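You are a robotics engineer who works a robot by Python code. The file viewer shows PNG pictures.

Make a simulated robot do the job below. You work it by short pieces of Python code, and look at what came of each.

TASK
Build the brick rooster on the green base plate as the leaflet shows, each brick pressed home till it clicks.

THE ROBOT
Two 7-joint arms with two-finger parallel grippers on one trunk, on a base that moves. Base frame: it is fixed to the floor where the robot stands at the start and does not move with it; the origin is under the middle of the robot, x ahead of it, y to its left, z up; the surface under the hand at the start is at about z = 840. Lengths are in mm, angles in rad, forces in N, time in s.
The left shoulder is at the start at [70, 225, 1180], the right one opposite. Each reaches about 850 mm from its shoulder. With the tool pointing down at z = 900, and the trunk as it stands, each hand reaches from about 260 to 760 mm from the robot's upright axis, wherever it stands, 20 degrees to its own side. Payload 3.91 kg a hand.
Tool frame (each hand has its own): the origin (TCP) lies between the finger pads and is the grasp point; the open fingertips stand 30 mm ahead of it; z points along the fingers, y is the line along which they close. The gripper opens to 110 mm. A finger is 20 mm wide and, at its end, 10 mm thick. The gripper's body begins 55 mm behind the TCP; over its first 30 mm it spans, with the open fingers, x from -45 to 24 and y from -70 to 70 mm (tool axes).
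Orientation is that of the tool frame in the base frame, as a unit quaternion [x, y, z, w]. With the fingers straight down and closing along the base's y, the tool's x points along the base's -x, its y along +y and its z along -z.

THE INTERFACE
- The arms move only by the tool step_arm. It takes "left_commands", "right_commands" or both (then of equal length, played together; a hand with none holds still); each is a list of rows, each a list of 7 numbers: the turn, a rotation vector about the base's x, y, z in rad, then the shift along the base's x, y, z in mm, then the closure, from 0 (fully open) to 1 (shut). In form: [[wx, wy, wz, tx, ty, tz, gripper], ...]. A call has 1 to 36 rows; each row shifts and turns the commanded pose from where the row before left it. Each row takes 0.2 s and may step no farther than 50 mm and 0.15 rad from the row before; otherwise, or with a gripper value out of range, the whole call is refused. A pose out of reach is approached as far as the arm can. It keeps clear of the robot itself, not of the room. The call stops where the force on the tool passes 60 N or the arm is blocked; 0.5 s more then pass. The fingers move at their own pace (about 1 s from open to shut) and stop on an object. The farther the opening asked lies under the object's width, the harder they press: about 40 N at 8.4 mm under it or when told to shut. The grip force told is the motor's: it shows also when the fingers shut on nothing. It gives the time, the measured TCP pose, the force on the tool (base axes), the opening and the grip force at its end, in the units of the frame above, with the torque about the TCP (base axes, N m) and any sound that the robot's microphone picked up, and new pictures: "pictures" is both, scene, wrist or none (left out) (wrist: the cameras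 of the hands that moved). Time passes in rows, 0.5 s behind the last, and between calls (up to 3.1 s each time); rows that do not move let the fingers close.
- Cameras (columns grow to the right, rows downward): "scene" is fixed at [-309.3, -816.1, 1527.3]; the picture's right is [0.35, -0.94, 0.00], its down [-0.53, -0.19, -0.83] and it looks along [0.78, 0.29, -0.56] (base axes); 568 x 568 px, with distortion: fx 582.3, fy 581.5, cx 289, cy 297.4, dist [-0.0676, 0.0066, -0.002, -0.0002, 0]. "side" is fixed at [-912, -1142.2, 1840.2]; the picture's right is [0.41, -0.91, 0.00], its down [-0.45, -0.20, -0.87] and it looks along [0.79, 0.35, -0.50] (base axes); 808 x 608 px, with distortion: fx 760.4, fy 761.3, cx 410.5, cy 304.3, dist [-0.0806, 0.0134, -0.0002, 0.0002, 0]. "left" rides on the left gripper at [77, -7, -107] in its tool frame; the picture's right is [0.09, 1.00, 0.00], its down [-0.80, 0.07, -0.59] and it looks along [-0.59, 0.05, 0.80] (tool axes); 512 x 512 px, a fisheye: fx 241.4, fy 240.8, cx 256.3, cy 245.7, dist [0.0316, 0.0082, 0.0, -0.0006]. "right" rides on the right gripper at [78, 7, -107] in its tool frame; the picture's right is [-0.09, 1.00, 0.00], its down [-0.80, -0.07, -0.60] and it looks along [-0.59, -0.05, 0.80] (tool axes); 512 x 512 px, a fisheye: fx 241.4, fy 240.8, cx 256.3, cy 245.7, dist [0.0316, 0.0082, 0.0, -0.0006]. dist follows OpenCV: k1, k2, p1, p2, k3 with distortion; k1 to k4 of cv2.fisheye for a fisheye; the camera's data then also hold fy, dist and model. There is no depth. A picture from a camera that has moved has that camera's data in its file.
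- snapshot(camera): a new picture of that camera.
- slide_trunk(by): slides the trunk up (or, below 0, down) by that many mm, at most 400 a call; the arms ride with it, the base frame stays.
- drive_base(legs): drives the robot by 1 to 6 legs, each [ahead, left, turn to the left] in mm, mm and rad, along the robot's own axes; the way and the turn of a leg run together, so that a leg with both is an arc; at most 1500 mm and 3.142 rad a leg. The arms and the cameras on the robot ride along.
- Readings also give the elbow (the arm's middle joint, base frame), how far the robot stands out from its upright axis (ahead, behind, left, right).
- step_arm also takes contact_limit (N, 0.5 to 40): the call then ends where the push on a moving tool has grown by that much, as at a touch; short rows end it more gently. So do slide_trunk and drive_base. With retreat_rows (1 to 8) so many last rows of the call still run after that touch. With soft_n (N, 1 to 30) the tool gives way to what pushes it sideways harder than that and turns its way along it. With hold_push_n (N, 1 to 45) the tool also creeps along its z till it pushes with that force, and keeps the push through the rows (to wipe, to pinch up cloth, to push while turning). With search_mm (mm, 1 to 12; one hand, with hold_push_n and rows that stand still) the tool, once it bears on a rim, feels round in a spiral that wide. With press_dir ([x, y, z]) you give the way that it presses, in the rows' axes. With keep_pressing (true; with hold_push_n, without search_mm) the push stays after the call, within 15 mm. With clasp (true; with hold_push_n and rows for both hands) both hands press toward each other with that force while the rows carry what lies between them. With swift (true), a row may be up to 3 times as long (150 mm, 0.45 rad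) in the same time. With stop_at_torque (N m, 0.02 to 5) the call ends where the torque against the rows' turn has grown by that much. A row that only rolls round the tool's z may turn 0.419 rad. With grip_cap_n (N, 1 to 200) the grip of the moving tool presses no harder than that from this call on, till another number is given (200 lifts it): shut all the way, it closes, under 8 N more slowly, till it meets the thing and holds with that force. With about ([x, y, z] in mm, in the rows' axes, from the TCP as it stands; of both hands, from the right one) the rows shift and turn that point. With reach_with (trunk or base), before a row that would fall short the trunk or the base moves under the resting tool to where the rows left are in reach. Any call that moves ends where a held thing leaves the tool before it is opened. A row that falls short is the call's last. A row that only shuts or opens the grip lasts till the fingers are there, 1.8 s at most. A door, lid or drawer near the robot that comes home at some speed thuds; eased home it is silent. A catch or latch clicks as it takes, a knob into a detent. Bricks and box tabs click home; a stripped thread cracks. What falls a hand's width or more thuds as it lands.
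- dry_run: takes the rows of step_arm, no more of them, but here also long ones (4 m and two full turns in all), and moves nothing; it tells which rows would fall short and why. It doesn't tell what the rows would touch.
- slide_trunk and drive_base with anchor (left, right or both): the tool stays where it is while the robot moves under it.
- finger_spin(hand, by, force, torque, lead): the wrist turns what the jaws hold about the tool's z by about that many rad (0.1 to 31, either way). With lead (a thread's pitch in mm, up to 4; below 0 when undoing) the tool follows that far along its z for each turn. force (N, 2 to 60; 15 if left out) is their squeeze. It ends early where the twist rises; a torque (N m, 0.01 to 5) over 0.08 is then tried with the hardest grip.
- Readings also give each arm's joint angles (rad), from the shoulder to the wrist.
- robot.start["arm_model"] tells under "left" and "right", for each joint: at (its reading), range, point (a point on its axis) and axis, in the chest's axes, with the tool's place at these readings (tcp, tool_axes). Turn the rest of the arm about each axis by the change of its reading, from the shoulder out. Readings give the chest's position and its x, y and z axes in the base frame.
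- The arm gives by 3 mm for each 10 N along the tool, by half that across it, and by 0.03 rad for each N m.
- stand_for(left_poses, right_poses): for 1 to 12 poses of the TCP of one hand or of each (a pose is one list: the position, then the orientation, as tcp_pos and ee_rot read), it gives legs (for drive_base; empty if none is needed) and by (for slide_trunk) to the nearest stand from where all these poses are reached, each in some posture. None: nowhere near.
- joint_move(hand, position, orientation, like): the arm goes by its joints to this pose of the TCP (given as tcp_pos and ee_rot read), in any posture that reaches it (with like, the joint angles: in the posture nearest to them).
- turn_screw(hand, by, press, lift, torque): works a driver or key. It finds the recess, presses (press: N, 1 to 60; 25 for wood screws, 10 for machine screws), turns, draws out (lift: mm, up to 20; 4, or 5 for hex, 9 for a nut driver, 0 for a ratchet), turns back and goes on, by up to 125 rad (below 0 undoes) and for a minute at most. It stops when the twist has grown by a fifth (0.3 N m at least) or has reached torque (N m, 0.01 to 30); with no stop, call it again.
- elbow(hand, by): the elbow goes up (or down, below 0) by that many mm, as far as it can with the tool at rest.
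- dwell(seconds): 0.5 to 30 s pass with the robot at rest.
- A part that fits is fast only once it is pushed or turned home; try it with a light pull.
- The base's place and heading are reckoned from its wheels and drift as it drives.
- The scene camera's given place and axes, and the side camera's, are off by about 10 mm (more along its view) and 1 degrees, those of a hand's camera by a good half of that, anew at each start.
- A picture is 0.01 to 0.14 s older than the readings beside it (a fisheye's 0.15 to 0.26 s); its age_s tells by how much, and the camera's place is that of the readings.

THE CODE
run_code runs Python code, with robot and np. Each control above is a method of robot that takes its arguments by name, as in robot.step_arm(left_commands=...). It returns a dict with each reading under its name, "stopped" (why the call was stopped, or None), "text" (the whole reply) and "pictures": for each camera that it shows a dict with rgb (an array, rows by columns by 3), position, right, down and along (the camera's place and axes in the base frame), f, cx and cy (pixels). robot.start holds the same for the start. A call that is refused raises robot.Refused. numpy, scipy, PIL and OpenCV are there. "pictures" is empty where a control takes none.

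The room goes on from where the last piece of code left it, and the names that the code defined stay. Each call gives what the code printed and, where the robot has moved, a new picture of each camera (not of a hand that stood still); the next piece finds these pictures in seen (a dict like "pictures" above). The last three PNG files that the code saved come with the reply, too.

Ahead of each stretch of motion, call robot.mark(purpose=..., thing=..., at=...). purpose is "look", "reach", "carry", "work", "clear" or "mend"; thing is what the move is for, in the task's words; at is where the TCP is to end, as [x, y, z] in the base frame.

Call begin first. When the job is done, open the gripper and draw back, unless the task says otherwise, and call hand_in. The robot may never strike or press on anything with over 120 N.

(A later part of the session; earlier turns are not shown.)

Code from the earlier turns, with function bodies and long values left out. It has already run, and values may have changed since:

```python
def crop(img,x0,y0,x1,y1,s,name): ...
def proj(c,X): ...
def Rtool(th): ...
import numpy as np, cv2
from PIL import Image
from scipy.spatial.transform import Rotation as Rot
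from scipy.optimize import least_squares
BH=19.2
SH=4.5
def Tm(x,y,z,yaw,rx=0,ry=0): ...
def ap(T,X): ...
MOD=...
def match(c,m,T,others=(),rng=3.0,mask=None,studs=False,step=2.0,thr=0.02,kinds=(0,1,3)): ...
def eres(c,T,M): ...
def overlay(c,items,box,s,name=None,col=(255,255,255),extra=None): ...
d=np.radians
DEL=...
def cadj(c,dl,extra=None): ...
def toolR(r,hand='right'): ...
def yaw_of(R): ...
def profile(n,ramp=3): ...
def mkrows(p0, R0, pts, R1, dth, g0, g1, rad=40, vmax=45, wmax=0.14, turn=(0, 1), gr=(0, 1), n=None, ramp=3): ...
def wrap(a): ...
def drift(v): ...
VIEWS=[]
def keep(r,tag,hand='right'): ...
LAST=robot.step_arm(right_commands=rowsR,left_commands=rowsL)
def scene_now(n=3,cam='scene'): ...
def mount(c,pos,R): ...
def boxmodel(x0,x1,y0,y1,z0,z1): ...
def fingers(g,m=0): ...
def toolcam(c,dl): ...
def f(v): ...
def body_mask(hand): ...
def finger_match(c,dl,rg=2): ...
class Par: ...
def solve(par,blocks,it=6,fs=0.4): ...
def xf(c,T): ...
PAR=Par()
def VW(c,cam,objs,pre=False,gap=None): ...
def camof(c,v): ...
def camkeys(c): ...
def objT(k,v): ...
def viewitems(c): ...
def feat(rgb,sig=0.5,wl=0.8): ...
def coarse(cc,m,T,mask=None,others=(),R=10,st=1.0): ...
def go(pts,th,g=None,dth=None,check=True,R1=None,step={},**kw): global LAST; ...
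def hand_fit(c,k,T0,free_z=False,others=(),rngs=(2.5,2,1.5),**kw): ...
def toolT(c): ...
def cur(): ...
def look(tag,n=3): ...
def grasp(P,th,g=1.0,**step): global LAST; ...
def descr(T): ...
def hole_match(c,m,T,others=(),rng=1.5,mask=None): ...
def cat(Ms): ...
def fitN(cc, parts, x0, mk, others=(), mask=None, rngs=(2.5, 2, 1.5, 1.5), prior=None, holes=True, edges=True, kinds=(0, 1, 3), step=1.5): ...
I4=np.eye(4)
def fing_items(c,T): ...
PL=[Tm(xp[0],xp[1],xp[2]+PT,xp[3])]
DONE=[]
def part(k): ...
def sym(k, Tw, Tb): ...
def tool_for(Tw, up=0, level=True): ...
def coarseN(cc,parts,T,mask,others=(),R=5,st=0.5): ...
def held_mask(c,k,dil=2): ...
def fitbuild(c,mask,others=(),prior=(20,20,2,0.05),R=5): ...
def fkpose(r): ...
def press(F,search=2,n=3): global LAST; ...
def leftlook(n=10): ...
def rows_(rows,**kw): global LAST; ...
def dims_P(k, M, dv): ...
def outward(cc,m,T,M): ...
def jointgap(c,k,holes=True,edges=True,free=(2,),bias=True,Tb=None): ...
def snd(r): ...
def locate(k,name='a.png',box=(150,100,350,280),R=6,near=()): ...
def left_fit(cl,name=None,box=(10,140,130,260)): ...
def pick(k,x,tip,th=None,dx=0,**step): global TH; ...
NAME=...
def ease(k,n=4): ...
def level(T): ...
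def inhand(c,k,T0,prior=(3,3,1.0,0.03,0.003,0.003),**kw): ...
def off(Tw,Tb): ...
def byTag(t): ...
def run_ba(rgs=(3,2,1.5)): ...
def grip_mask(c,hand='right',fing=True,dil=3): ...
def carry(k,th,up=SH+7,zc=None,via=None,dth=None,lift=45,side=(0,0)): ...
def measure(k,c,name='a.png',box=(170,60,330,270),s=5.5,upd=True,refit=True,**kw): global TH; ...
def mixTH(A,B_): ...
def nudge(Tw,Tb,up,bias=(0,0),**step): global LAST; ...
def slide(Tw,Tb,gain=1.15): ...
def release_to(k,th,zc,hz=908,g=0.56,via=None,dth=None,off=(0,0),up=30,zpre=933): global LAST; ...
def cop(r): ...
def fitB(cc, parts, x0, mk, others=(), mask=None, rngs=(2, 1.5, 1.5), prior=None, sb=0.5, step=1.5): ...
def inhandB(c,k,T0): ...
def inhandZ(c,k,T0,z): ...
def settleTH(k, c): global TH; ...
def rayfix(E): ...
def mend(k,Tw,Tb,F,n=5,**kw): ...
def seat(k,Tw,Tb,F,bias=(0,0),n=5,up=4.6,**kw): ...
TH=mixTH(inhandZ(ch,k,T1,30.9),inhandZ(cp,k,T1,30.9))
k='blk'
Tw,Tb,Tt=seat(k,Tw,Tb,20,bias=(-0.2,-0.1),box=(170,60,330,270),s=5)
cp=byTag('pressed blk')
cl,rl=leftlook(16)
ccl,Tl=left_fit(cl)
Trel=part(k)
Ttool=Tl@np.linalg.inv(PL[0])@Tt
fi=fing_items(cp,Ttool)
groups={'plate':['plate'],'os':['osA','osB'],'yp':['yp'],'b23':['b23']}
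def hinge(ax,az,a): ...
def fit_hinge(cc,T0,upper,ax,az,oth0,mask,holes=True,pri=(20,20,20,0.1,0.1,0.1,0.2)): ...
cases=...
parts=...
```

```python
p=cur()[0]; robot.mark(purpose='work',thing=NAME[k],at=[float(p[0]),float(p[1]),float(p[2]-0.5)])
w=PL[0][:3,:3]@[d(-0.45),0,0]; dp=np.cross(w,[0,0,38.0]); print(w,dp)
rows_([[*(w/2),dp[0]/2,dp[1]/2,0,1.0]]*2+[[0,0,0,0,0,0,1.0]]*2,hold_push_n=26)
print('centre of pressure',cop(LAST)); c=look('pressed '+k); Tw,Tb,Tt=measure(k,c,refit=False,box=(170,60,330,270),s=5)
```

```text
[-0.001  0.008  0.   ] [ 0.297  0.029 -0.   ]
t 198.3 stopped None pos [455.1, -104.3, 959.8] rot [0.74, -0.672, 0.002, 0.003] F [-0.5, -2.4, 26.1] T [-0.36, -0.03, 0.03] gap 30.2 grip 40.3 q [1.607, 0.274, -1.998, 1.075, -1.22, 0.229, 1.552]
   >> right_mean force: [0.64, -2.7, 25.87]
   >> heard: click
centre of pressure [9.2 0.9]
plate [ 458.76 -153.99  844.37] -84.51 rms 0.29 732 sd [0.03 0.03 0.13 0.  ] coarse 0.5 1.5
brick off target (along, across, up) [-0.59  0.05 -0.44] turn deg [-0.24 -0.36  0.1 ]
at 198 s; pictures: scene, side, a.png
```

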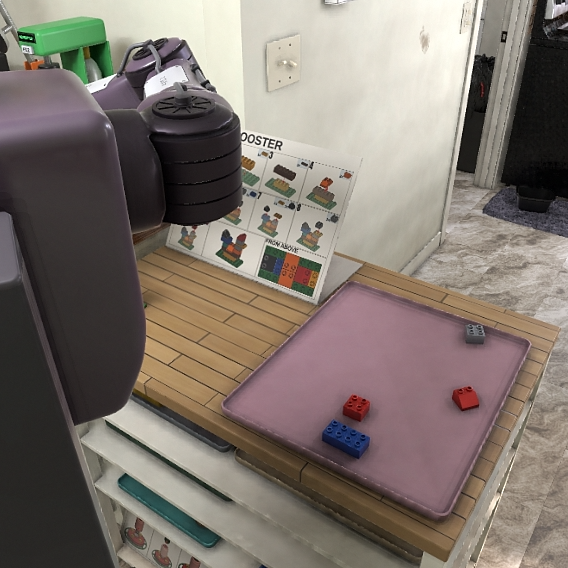

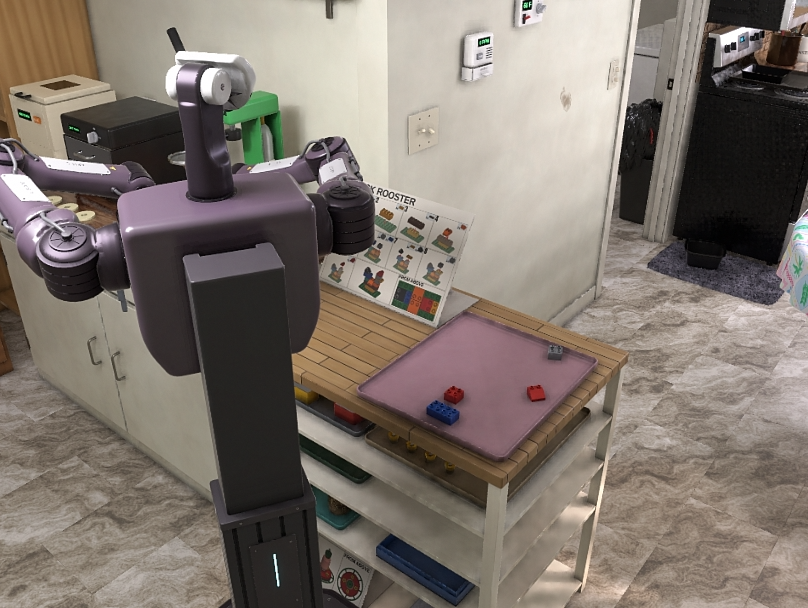

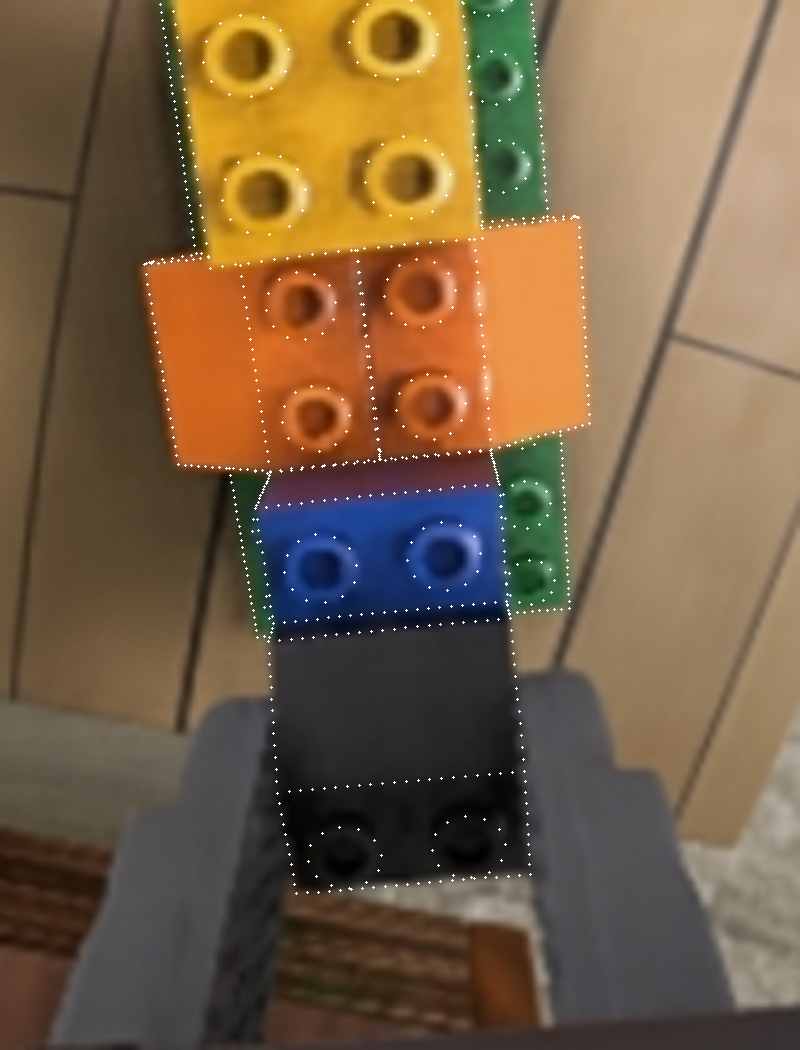

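```python
DONE.append('blk')
v=cadj(byTag('pre yp'),DEL['right'])
def top(v,x0,x1,y0,y1,z,s=4):
    X,Y=np.meshgrid(np.arange(x0,x1,1/s),np.arange(y1,y0,-1/s)); uv=proj(v,np.c_[X.ravel(),Y.ravel(),np.full(X.size,z)]).reshape(X.shape+(2,)).astype(np.float32)
    im=cv2.remap(v['rgb'],uv[...,0],uv[...,1],cv2.INTER_CUBIC)
    for gx in range(int(np.ceil(x0/20)*20),x1,20): cv2.line(im,(int((gx-x0)*s),0),(int((gx-x0)*s),8),(255,255,255),1); cv2.putText(im,str(gx),(int((gx-x0)*s)-14,22),0,0.4,(255,255,255),1)
    for gy in range(int(np.ceil(y0/20)*20),y1,20): cv2.line(im,(0,int((y1-gy)*s)),(8,int((y1-gy)*s)),(255,255,255),1); cv2.putText(im,str(gy),(10,int((y1-gy)*s)+4),0,0.4,(255,255,255),1)
    return im
x0,x1,y0,y1=540,740,-900,-660
im=top(v,x0,x1,y0,y1,845)
g=PAR.v['gB']
for th_,col in ((g[2],(0,255,0)),(g[2]+np.pi/2,(255,255,0))):
    for sg in (1,-1):
        P=ap(Tm(g[0],g[1],0,th_),np.array([[-10,sg*23,0],[10,sg*23,0],[10,sg*33,0],[-10,sg*33,0]],float))
        cv2.polylines(im,[np.c_[(P[:,0]-x0)*4,(y1-P[:,1])*4].round().astype(np.int32)],True,col,1)
Image.fromarray(im).save('a.png')
for th_ in (g[2],g[2]+np.pi/2):
    p0,R0=cur(); pts=[[p0[0],p0[1],1003],[p0[0]+(g[0]-p0[0])*0.3,p0[1]+(g[1]-p0[1])*0.3,1003],[g[0],g[1],933],[g[0],g[1],882]]
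    rows=mkrows(p0,R0,pts,Rtool(th_),wrap(th_-yaw_of(R0)),0.56,0.56,rad=20); print(len(rows),robot.dry_run(right_commands=rows)['text'])
```

```text
22 every row is in reach
22 every row is in reach
at 198 s; pictures: scene, side, a.png
```

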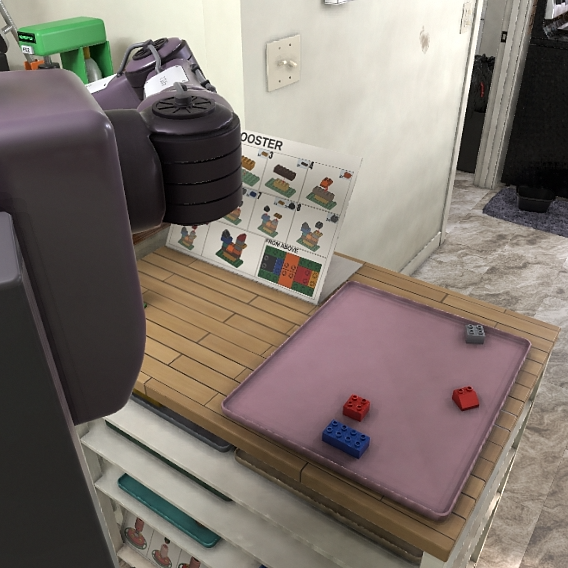

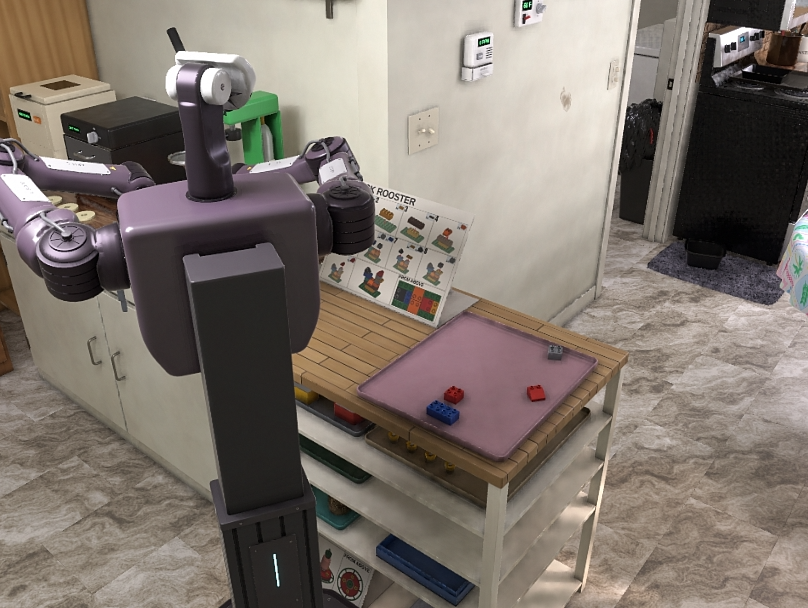

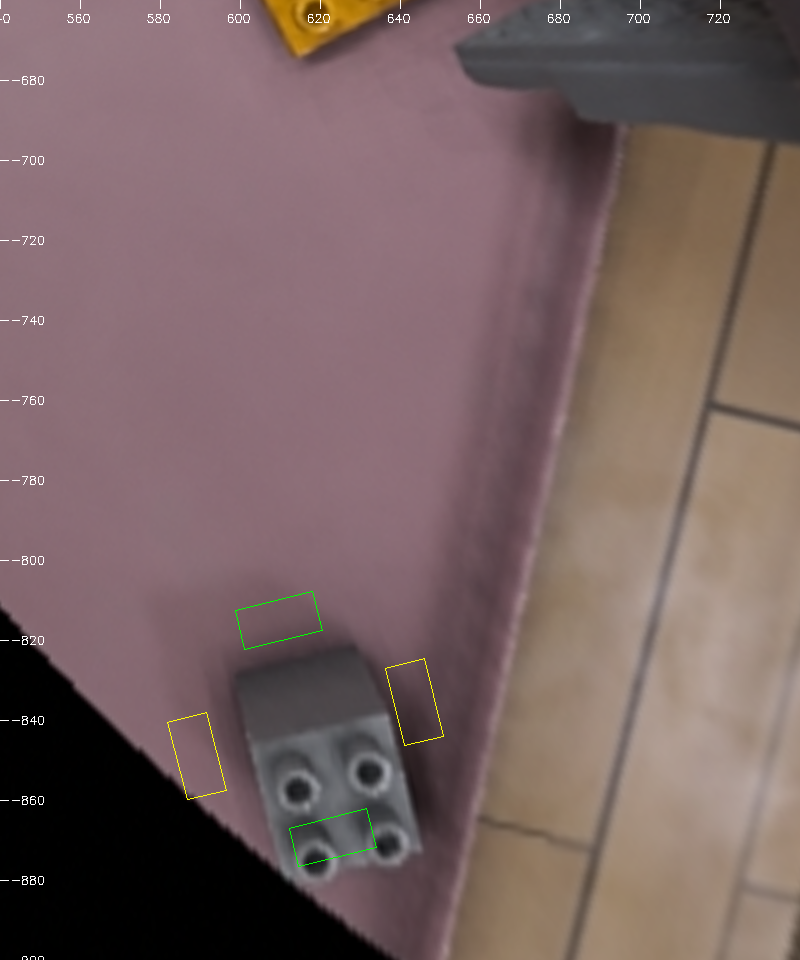

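```python
ease('blk',4)
k='gB'; v=PAR.v[k]; th=v[2]
robot.mark(purpose='reach',thing=NAME[k],at=[float(v[0]),float(v[1]),883.0])
release_to(k,th,1002,g=0.575,off=(0,0),up=26)
c,x=locate(k,box=(150,90,350,280))
```

```text
t 199.3 stopped None pos [454.6, -104.7, 960.0] rot [0.741, -0.671, 0.0, 0.004] F [-0.2, -0.5, -0.7] T [-0.03, -0.02, -0.01] gap 30.2 grip 39.6 q [1.614, 0.293, -1.988, 1.112, -1.223, 0.213, 1.562]
   >> right_mean force: [0.34, -1.09, 6.85]
23 rows; err [ 2.9 -0.1 -1.8]
t 205.3 stopped None pos [619.2, -842.3, 906.2] rot [-0.118, 0.993, -0.001, 0.0] F [0.3, 0.2, -0.3] T [0.0, -0.01, 0.06] gap 46.2 grip 0.1 q [1.482, 1.747, -2.122, 0.963, -1.028, 0.36, 1.463]
gB [ 618.34 -839.45  844.81] 13.55 rms 0.23 180 sd [0.26 0.08 0.52 0.01] vs expected [ 2.   2.7 -0.2] tool [ 619.4 -841.7  907.4]
at 205 s; pictures: scene, right, side, a.png
```

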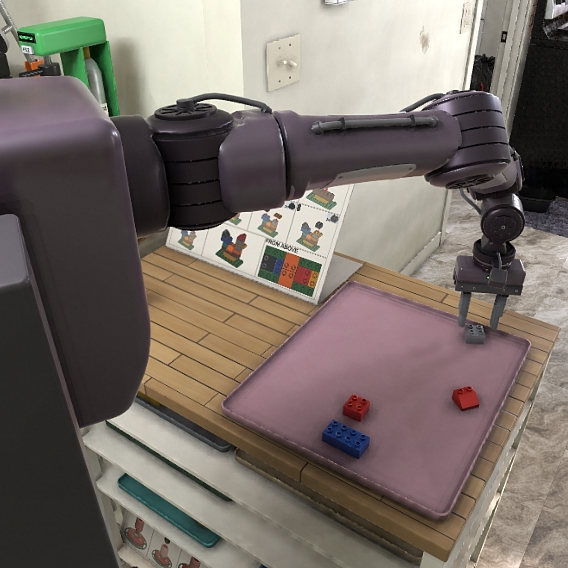

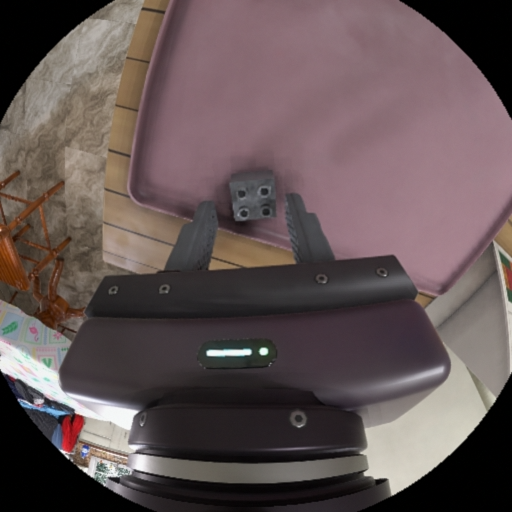

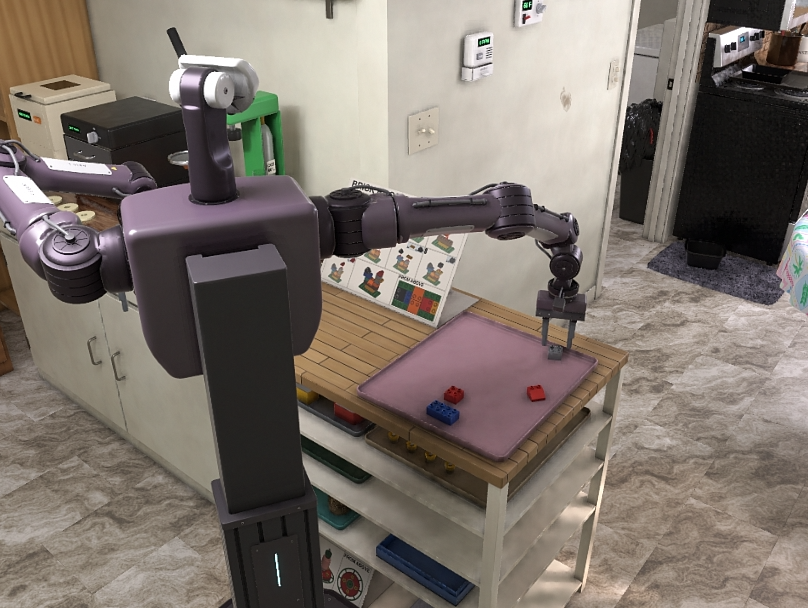

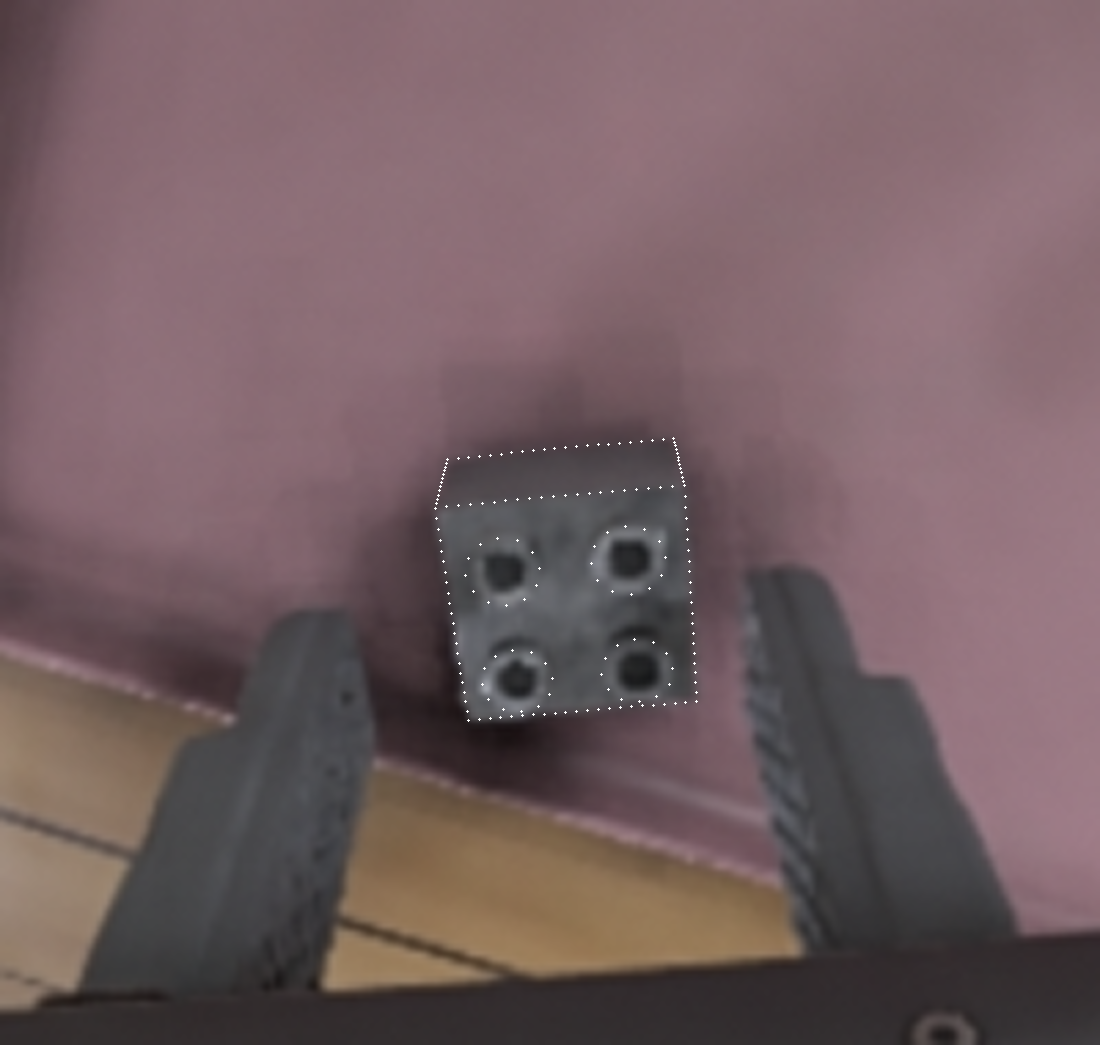

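```python
x[2]=845.3
c=pick(k,x,7.5,th=x[3]); THfix=TH.copy()
assert 28<LAST['right_finger_gap']<33
tc=toolcam(c,DEL['right']); overlay(tc,[(MOD[k],TH)]+fing_items(c,I4),(170,140,330,280),6,'b.png')
PL[0][2,3]=845.0
c=carry(k,d(96),up=SH+7,lift=35,zc=1002)
settleTH(k,c); Tw,Tb,Tt=measure(k,c,refit=False,box=(170,110,330,290),s=6)
```

```text
t 207.4 stopped None pos [615.5, -840.2, 882.7] rot [-0.117, 0.993, 0.0, 0.002] F [0.5, 0.9, 2.3] T [-0.03, 0.02, 0.02] gap 29.9 grip 39.8 q [1.466, 1.71, -2.238, 0.97, -0.895, 0.417, 1.553]
expected pos [-2.72 -0.35 37.13]  turn(deg; about tool-forward, tool-y, up) [-0.06  0.17 -0.01]
held pos [-1.15 -0.04 38.78]  turn(deg; about tool-forward, tool-y, up) [-0.05 -0.07 -0.56] 0.26 174
20 rows; err [-1.8  1.2 -1. ] yaw err 0.28
t 212.6 stopped None pos [460.1, -185.8, 977.5] rot [0.745, -0.667, 0.001, 0.0] F [0.9, -0.6, -0.2] T [0.02, -0.02, 0.01] gap 29.8 grip 40.2 q [1.693, 0.585, -2.002, 1.496, -1.215, 0.124, 1.614]
kin 37.96 vision 38.78 38.38 at grasp pos [-0.66  0.04 37.91]  turn(deg; about tool-forward, tool-y, up) [ 0.    0.   -0.61] | now pos [-0.75  0.19 37.91]  turn(deg; about tool-forward, tool-y, up) [ 0.    0.   -0.42]
plate [ 457.16 -156.81  845.61] -84.59 rms 0.33 418 sd [0.08 0.11 0.26 0.  ] coarse -1.5 -2.5
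brick off target (along, across, up) [-2.01 -1.16 11.66] turn deg [-0.08 -0.23  0.31]
at 213 s; pictures: scene, right, side, b.png, a.png
```

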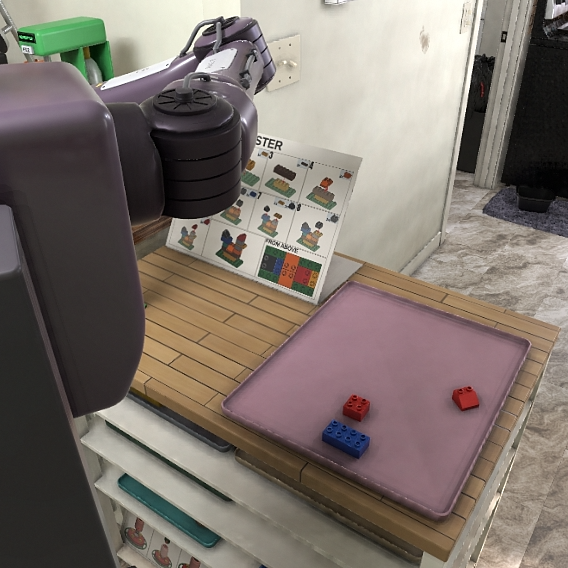

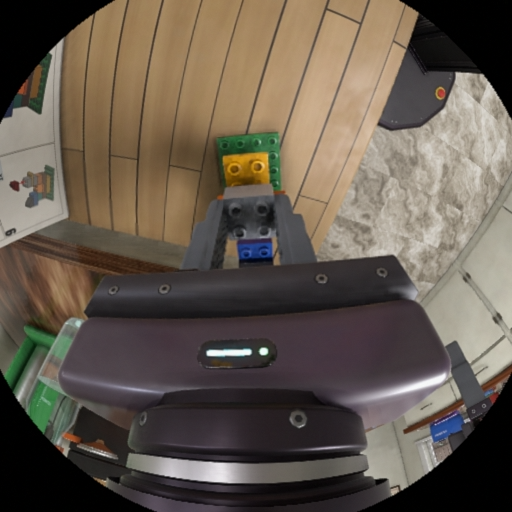

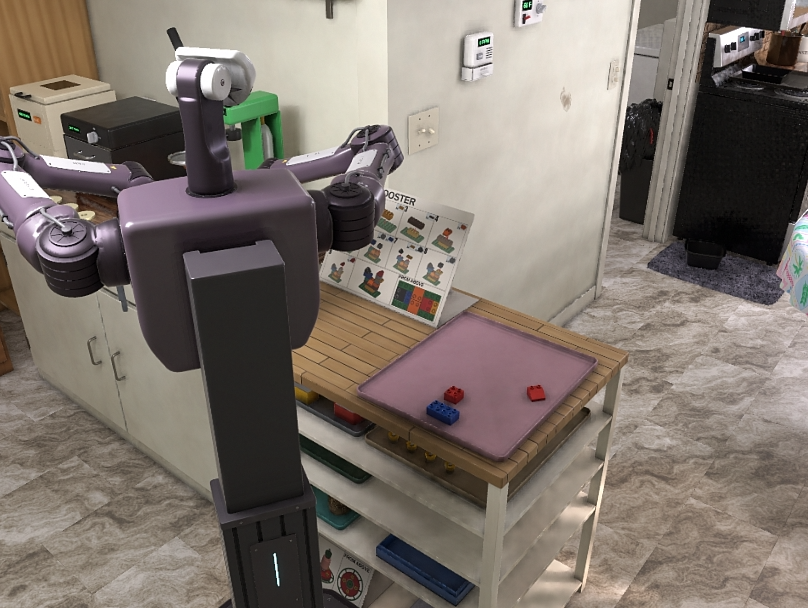

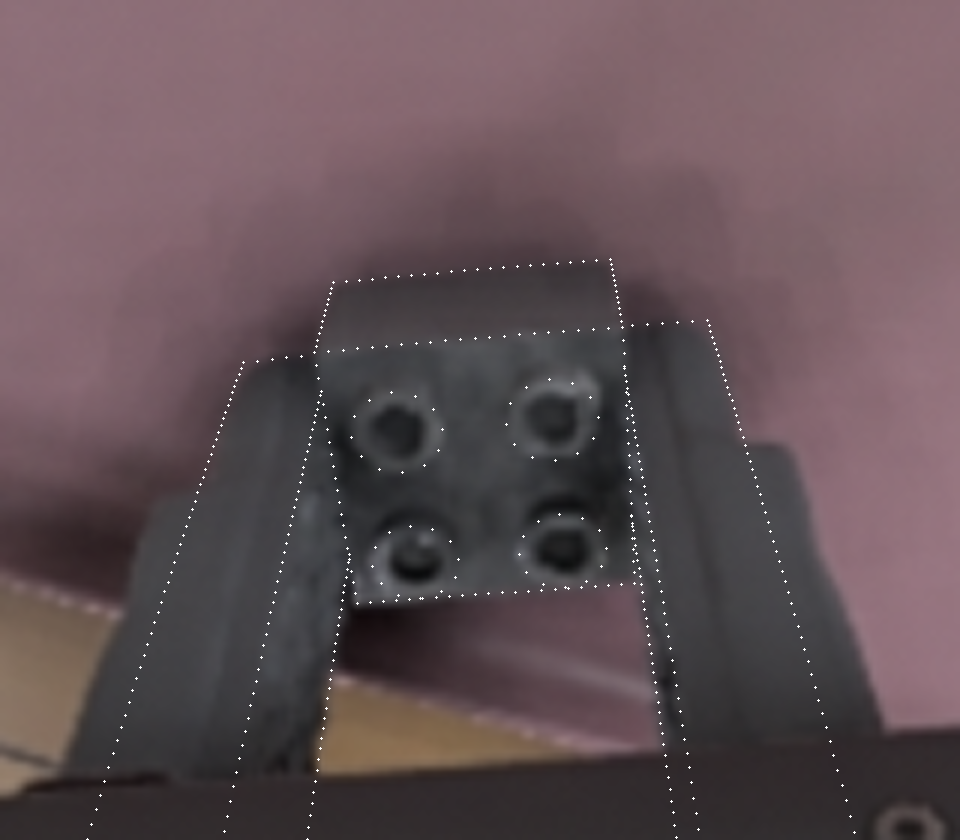

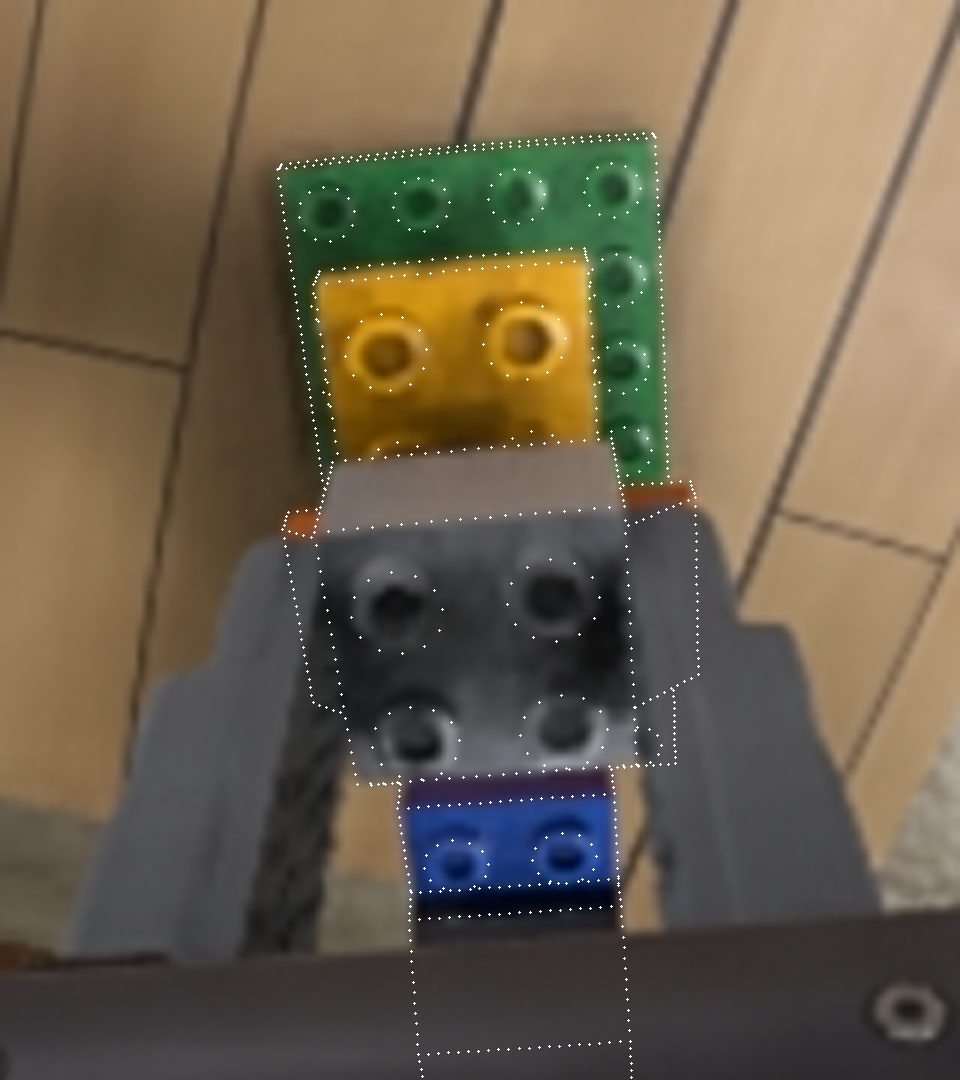

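```python
Tw,Tb,Tt=seat(k,Tw,Tb,24,bias=(-0.3,-0.2),box=(170,110,330,290),s=6)
```

```text
nudge [ 1.12 -1.62 -7.06] [ 0.    0.   -0.31]
t 213.5 stopped None pos [461.5, -189.5, 972.4] rot [0.742, -0.671, 0.002, 0.001] F [0.3, -0.7, 0.0] T [-0.02, 0.0, 0.0] gap 29.8 grip 39.9 q [1.677, 0.588, -2.005, 1.487, -1.204, 0.117, 1.613]
plate [ 457.51 -155.26  844.16] -84.38 rms 0.32 349 sd [0.11 0.12 0.35 0.  ] coarse 0.5 1.0
brick off target (along, across, up) [1.13 0.69 6.45] turn deg [-0.   -0.2  -0.35]
touch [-0.83  1.31]
t 214.8 stopped None pos [460.9, -187.7, 970.1] rot [0.742, -0.67, 0.001, 0.001] F [-0.3, -0.4, 2.0] T [-0.02, -0.02, 0.01] gap 29.8 grip 40.0 q [1.674, 0.583, -2.004, 1.484, -1.204, 0.115, 1.613]
   >> right_mean force: [-0.08, -1.1, 3.26]
plate [ 456.95 -155.12  844.56] -84.2 rms 0.33 349 sd [0.1  0.12 0.34 0.  ] coarse -0.5 0.5
brick off target (along, across, up) [-0.16  0.45  4.56] turn deg [ 0.05 -0.2  -0.35]
touch [-0.42 -0.38]
t 215.9 stopped None pos [460.6, -187.8, 969.9] rot [0.742, -0.67, 0.0, 0.0] F [-0.6, 0.7, 2.1] T [0.06, 0.02, 0.02] gap 29.8 grip 40.0 q [1.674, 0.583, -2.004, 1.484, -1.203, 0.113, 1.614]
   >> right_mean force: [0.82, -0.69, 3.38]
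plate [ 457.39 -154.95  845.17] -84.51 rms 0.32 351 sd [0.09 0.12 0.32 0.  ] coarse 0.5 0.5
brick off target (along, across, up) [-0.13 -0.15  3.79] turn deg [ 0.08 -0.1  -0.05]
t 217.1 stopped None pos [461.2, -188.0, 967.6] rot [0.742, -0.67, 0.001, -0.002] F [-1.0, -3.6, 23.4] T [-0.04, 0.01, 0.01] gap 29.8 grip 40.5 q [1.66, 0.576, -2.004, 1.464, -1.196, 0.11, 1.604]
   >> right_mean force: [-0.36, -1.74, 16.67]
   >> heard: click
centre of pressure [-3.3  1.7]
plate [ 457.79 -155.31  845.48] -84.37 rms 0.29 352 sd [0.09 0.11 0.31 0.  ] coarse 0.5 -0.5
brick off target (along, across, up) [-0.12 -0.07  0.33] turn deg [ 0.15  0.07 -0.22]
at 217 s; pictures: scene, right, side, a.png
```

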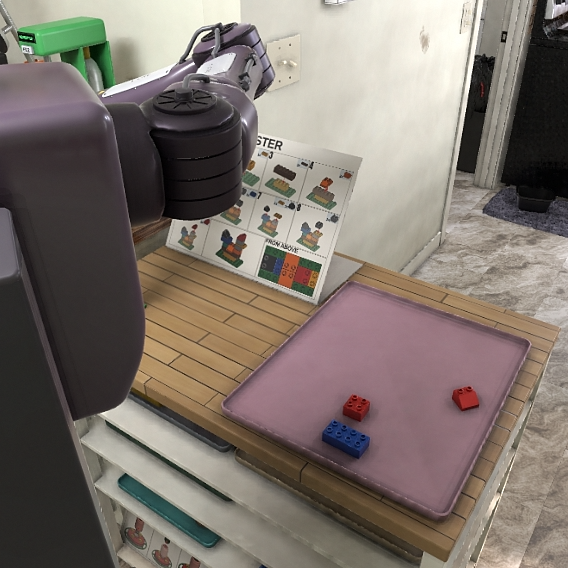

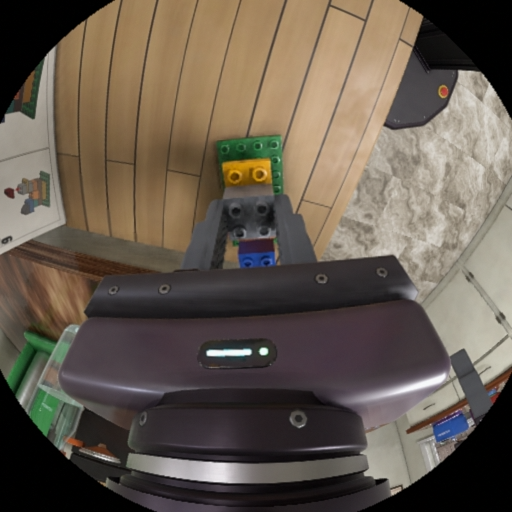

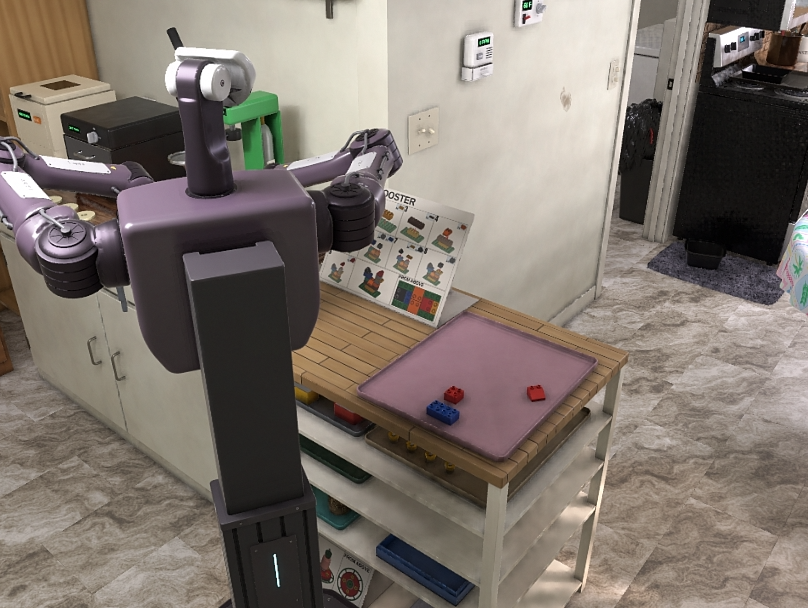

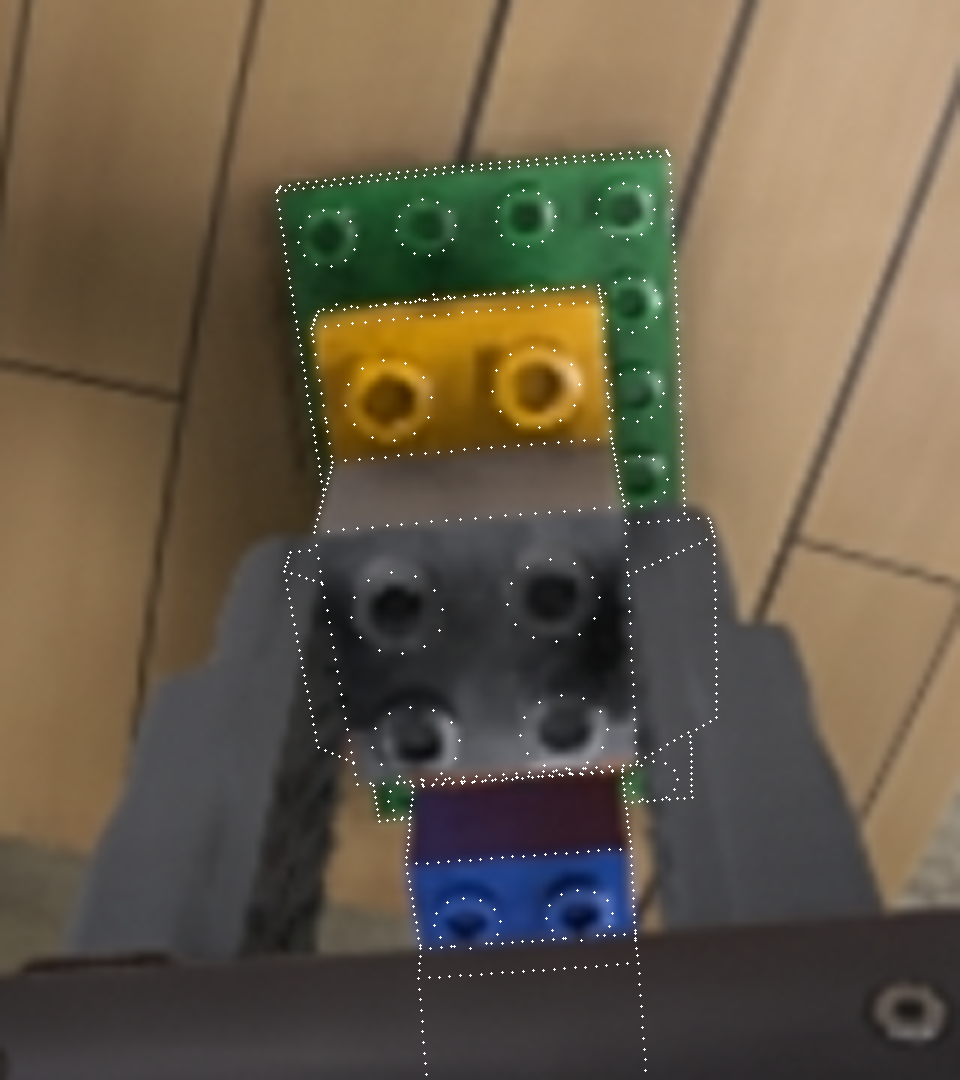

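```python
DONE.append('gB')
print([v['tag'] for v in VIEWS][:20])
cs=scene_now(12)
crop(cs['rgb'],195,175,345,305,7,'a.png')
cl,rl=leftlook(12)
Image.fromarray(cl['rgb']).resize((1024,1024),Image.BICUBIC).save('b.png')
im=c['rgb'][120:260,0:90]; im=cv2.resize(np.rot90(im,-1).copy(),None,fx=7,fy=7,interpolation=cv2.INTER_CUBIC); Image.fromarray(im).save('c.png')
```

```text
['hover y24', 'pre y24', 'held y24', 'above plate y24', 'low y24', 'pressed y24', 'pressed y24 2', 'pressed y24 3', 'pressed y24 4', 'pressed y24 5', 'relaxed y24', 'pre brown', 'held brown', 'over brown', 'pressed brown', 'pre osA', 'pre osA', 'held osA', 'over osA', 'low osA']
at 217 s; pictures: a.png, b.png, c.png
```

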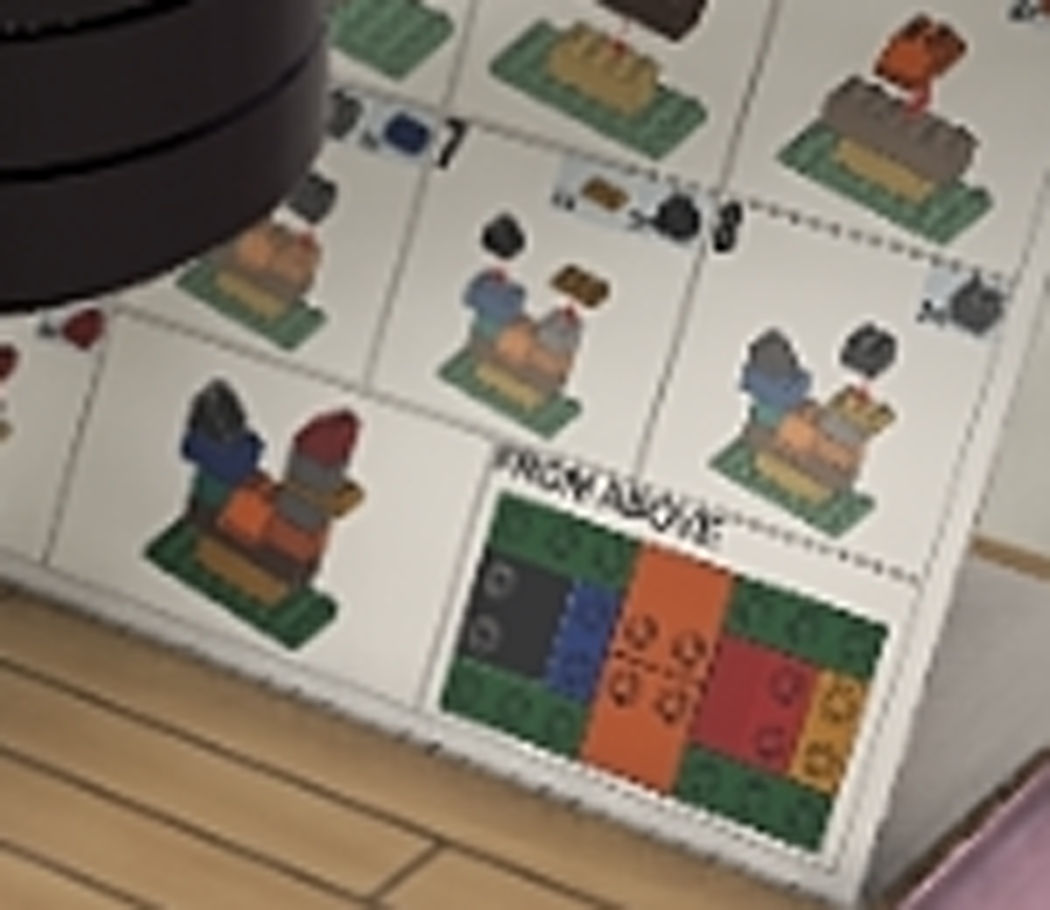

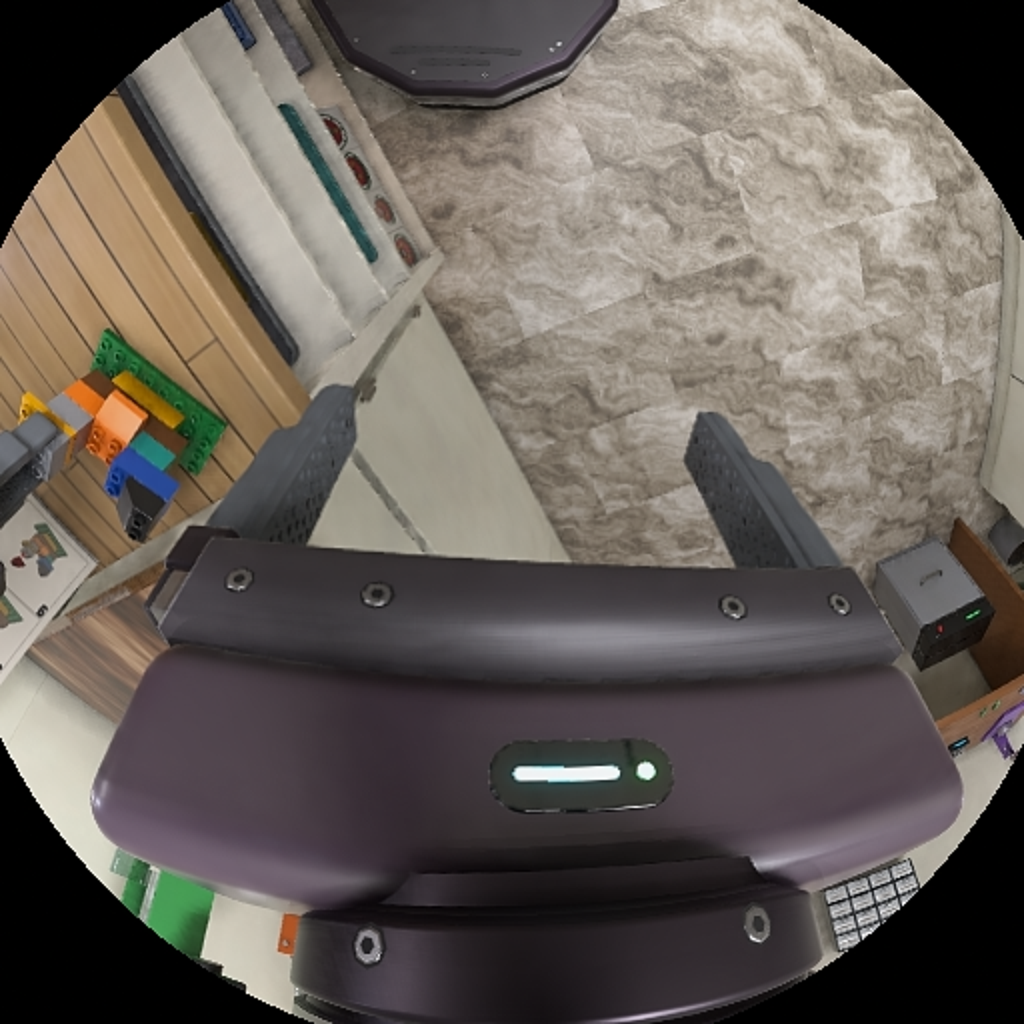

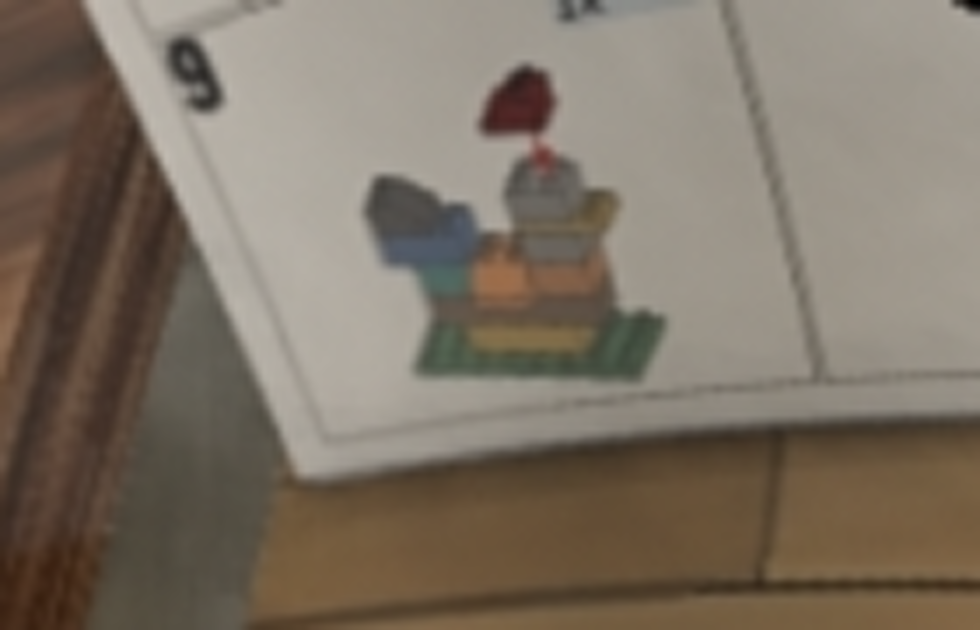

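```python
ease('gB',4)
k='rs'; v=PAR.v[k]; th=v[2]+2*np.pi
robot.mark(purpose='reach',thing=NAME[k],at=[float(v[0]),float(v[1]),882.0])
release_to(k,th,1008,g=0.56,off=(0,0.5),up=26)
c,x=locate(k,box=(150,90,350,280))
```

```text
t 218.2 stopped None pos [461.4, -188.1, 967.9] rot [0.743, -0.67, 0.002, 0.001] F [0.1, -0.2, 0.1] T [0.01, -0.03, 0.03] gap 29.8 grip 39.3 q [1.663, 0.585, -1.998, 1.48, -1.203, 0.106, 1.611]
   >> right_mean force: [-0.23, -0.71, 5.56]
22 rows; err [-0.8 -0.4 -0.2]
t 224.1 stopped None pos [439.5, -848.3, 907.8] rot [0.946, 0.325, -0.001, -0.001] F [0.4, 0.1, -0.3] T [0.02, -0.03, -0.01] gap 48.4 grip 0.0 q [1.29, 2.278, -2.079, 1.663, -0.836, 0.12, -2.04]
rs [ 439.29 -849.19  843.17] -142.25 rms 0.16 176 sd [0.19 0.12 0.47 0.01] vs expected [-1.  -0.8 -1.8] tool [ 438.9 -849.4  908.2]
at 224 s; pictures: scene, right, side, a.png
```

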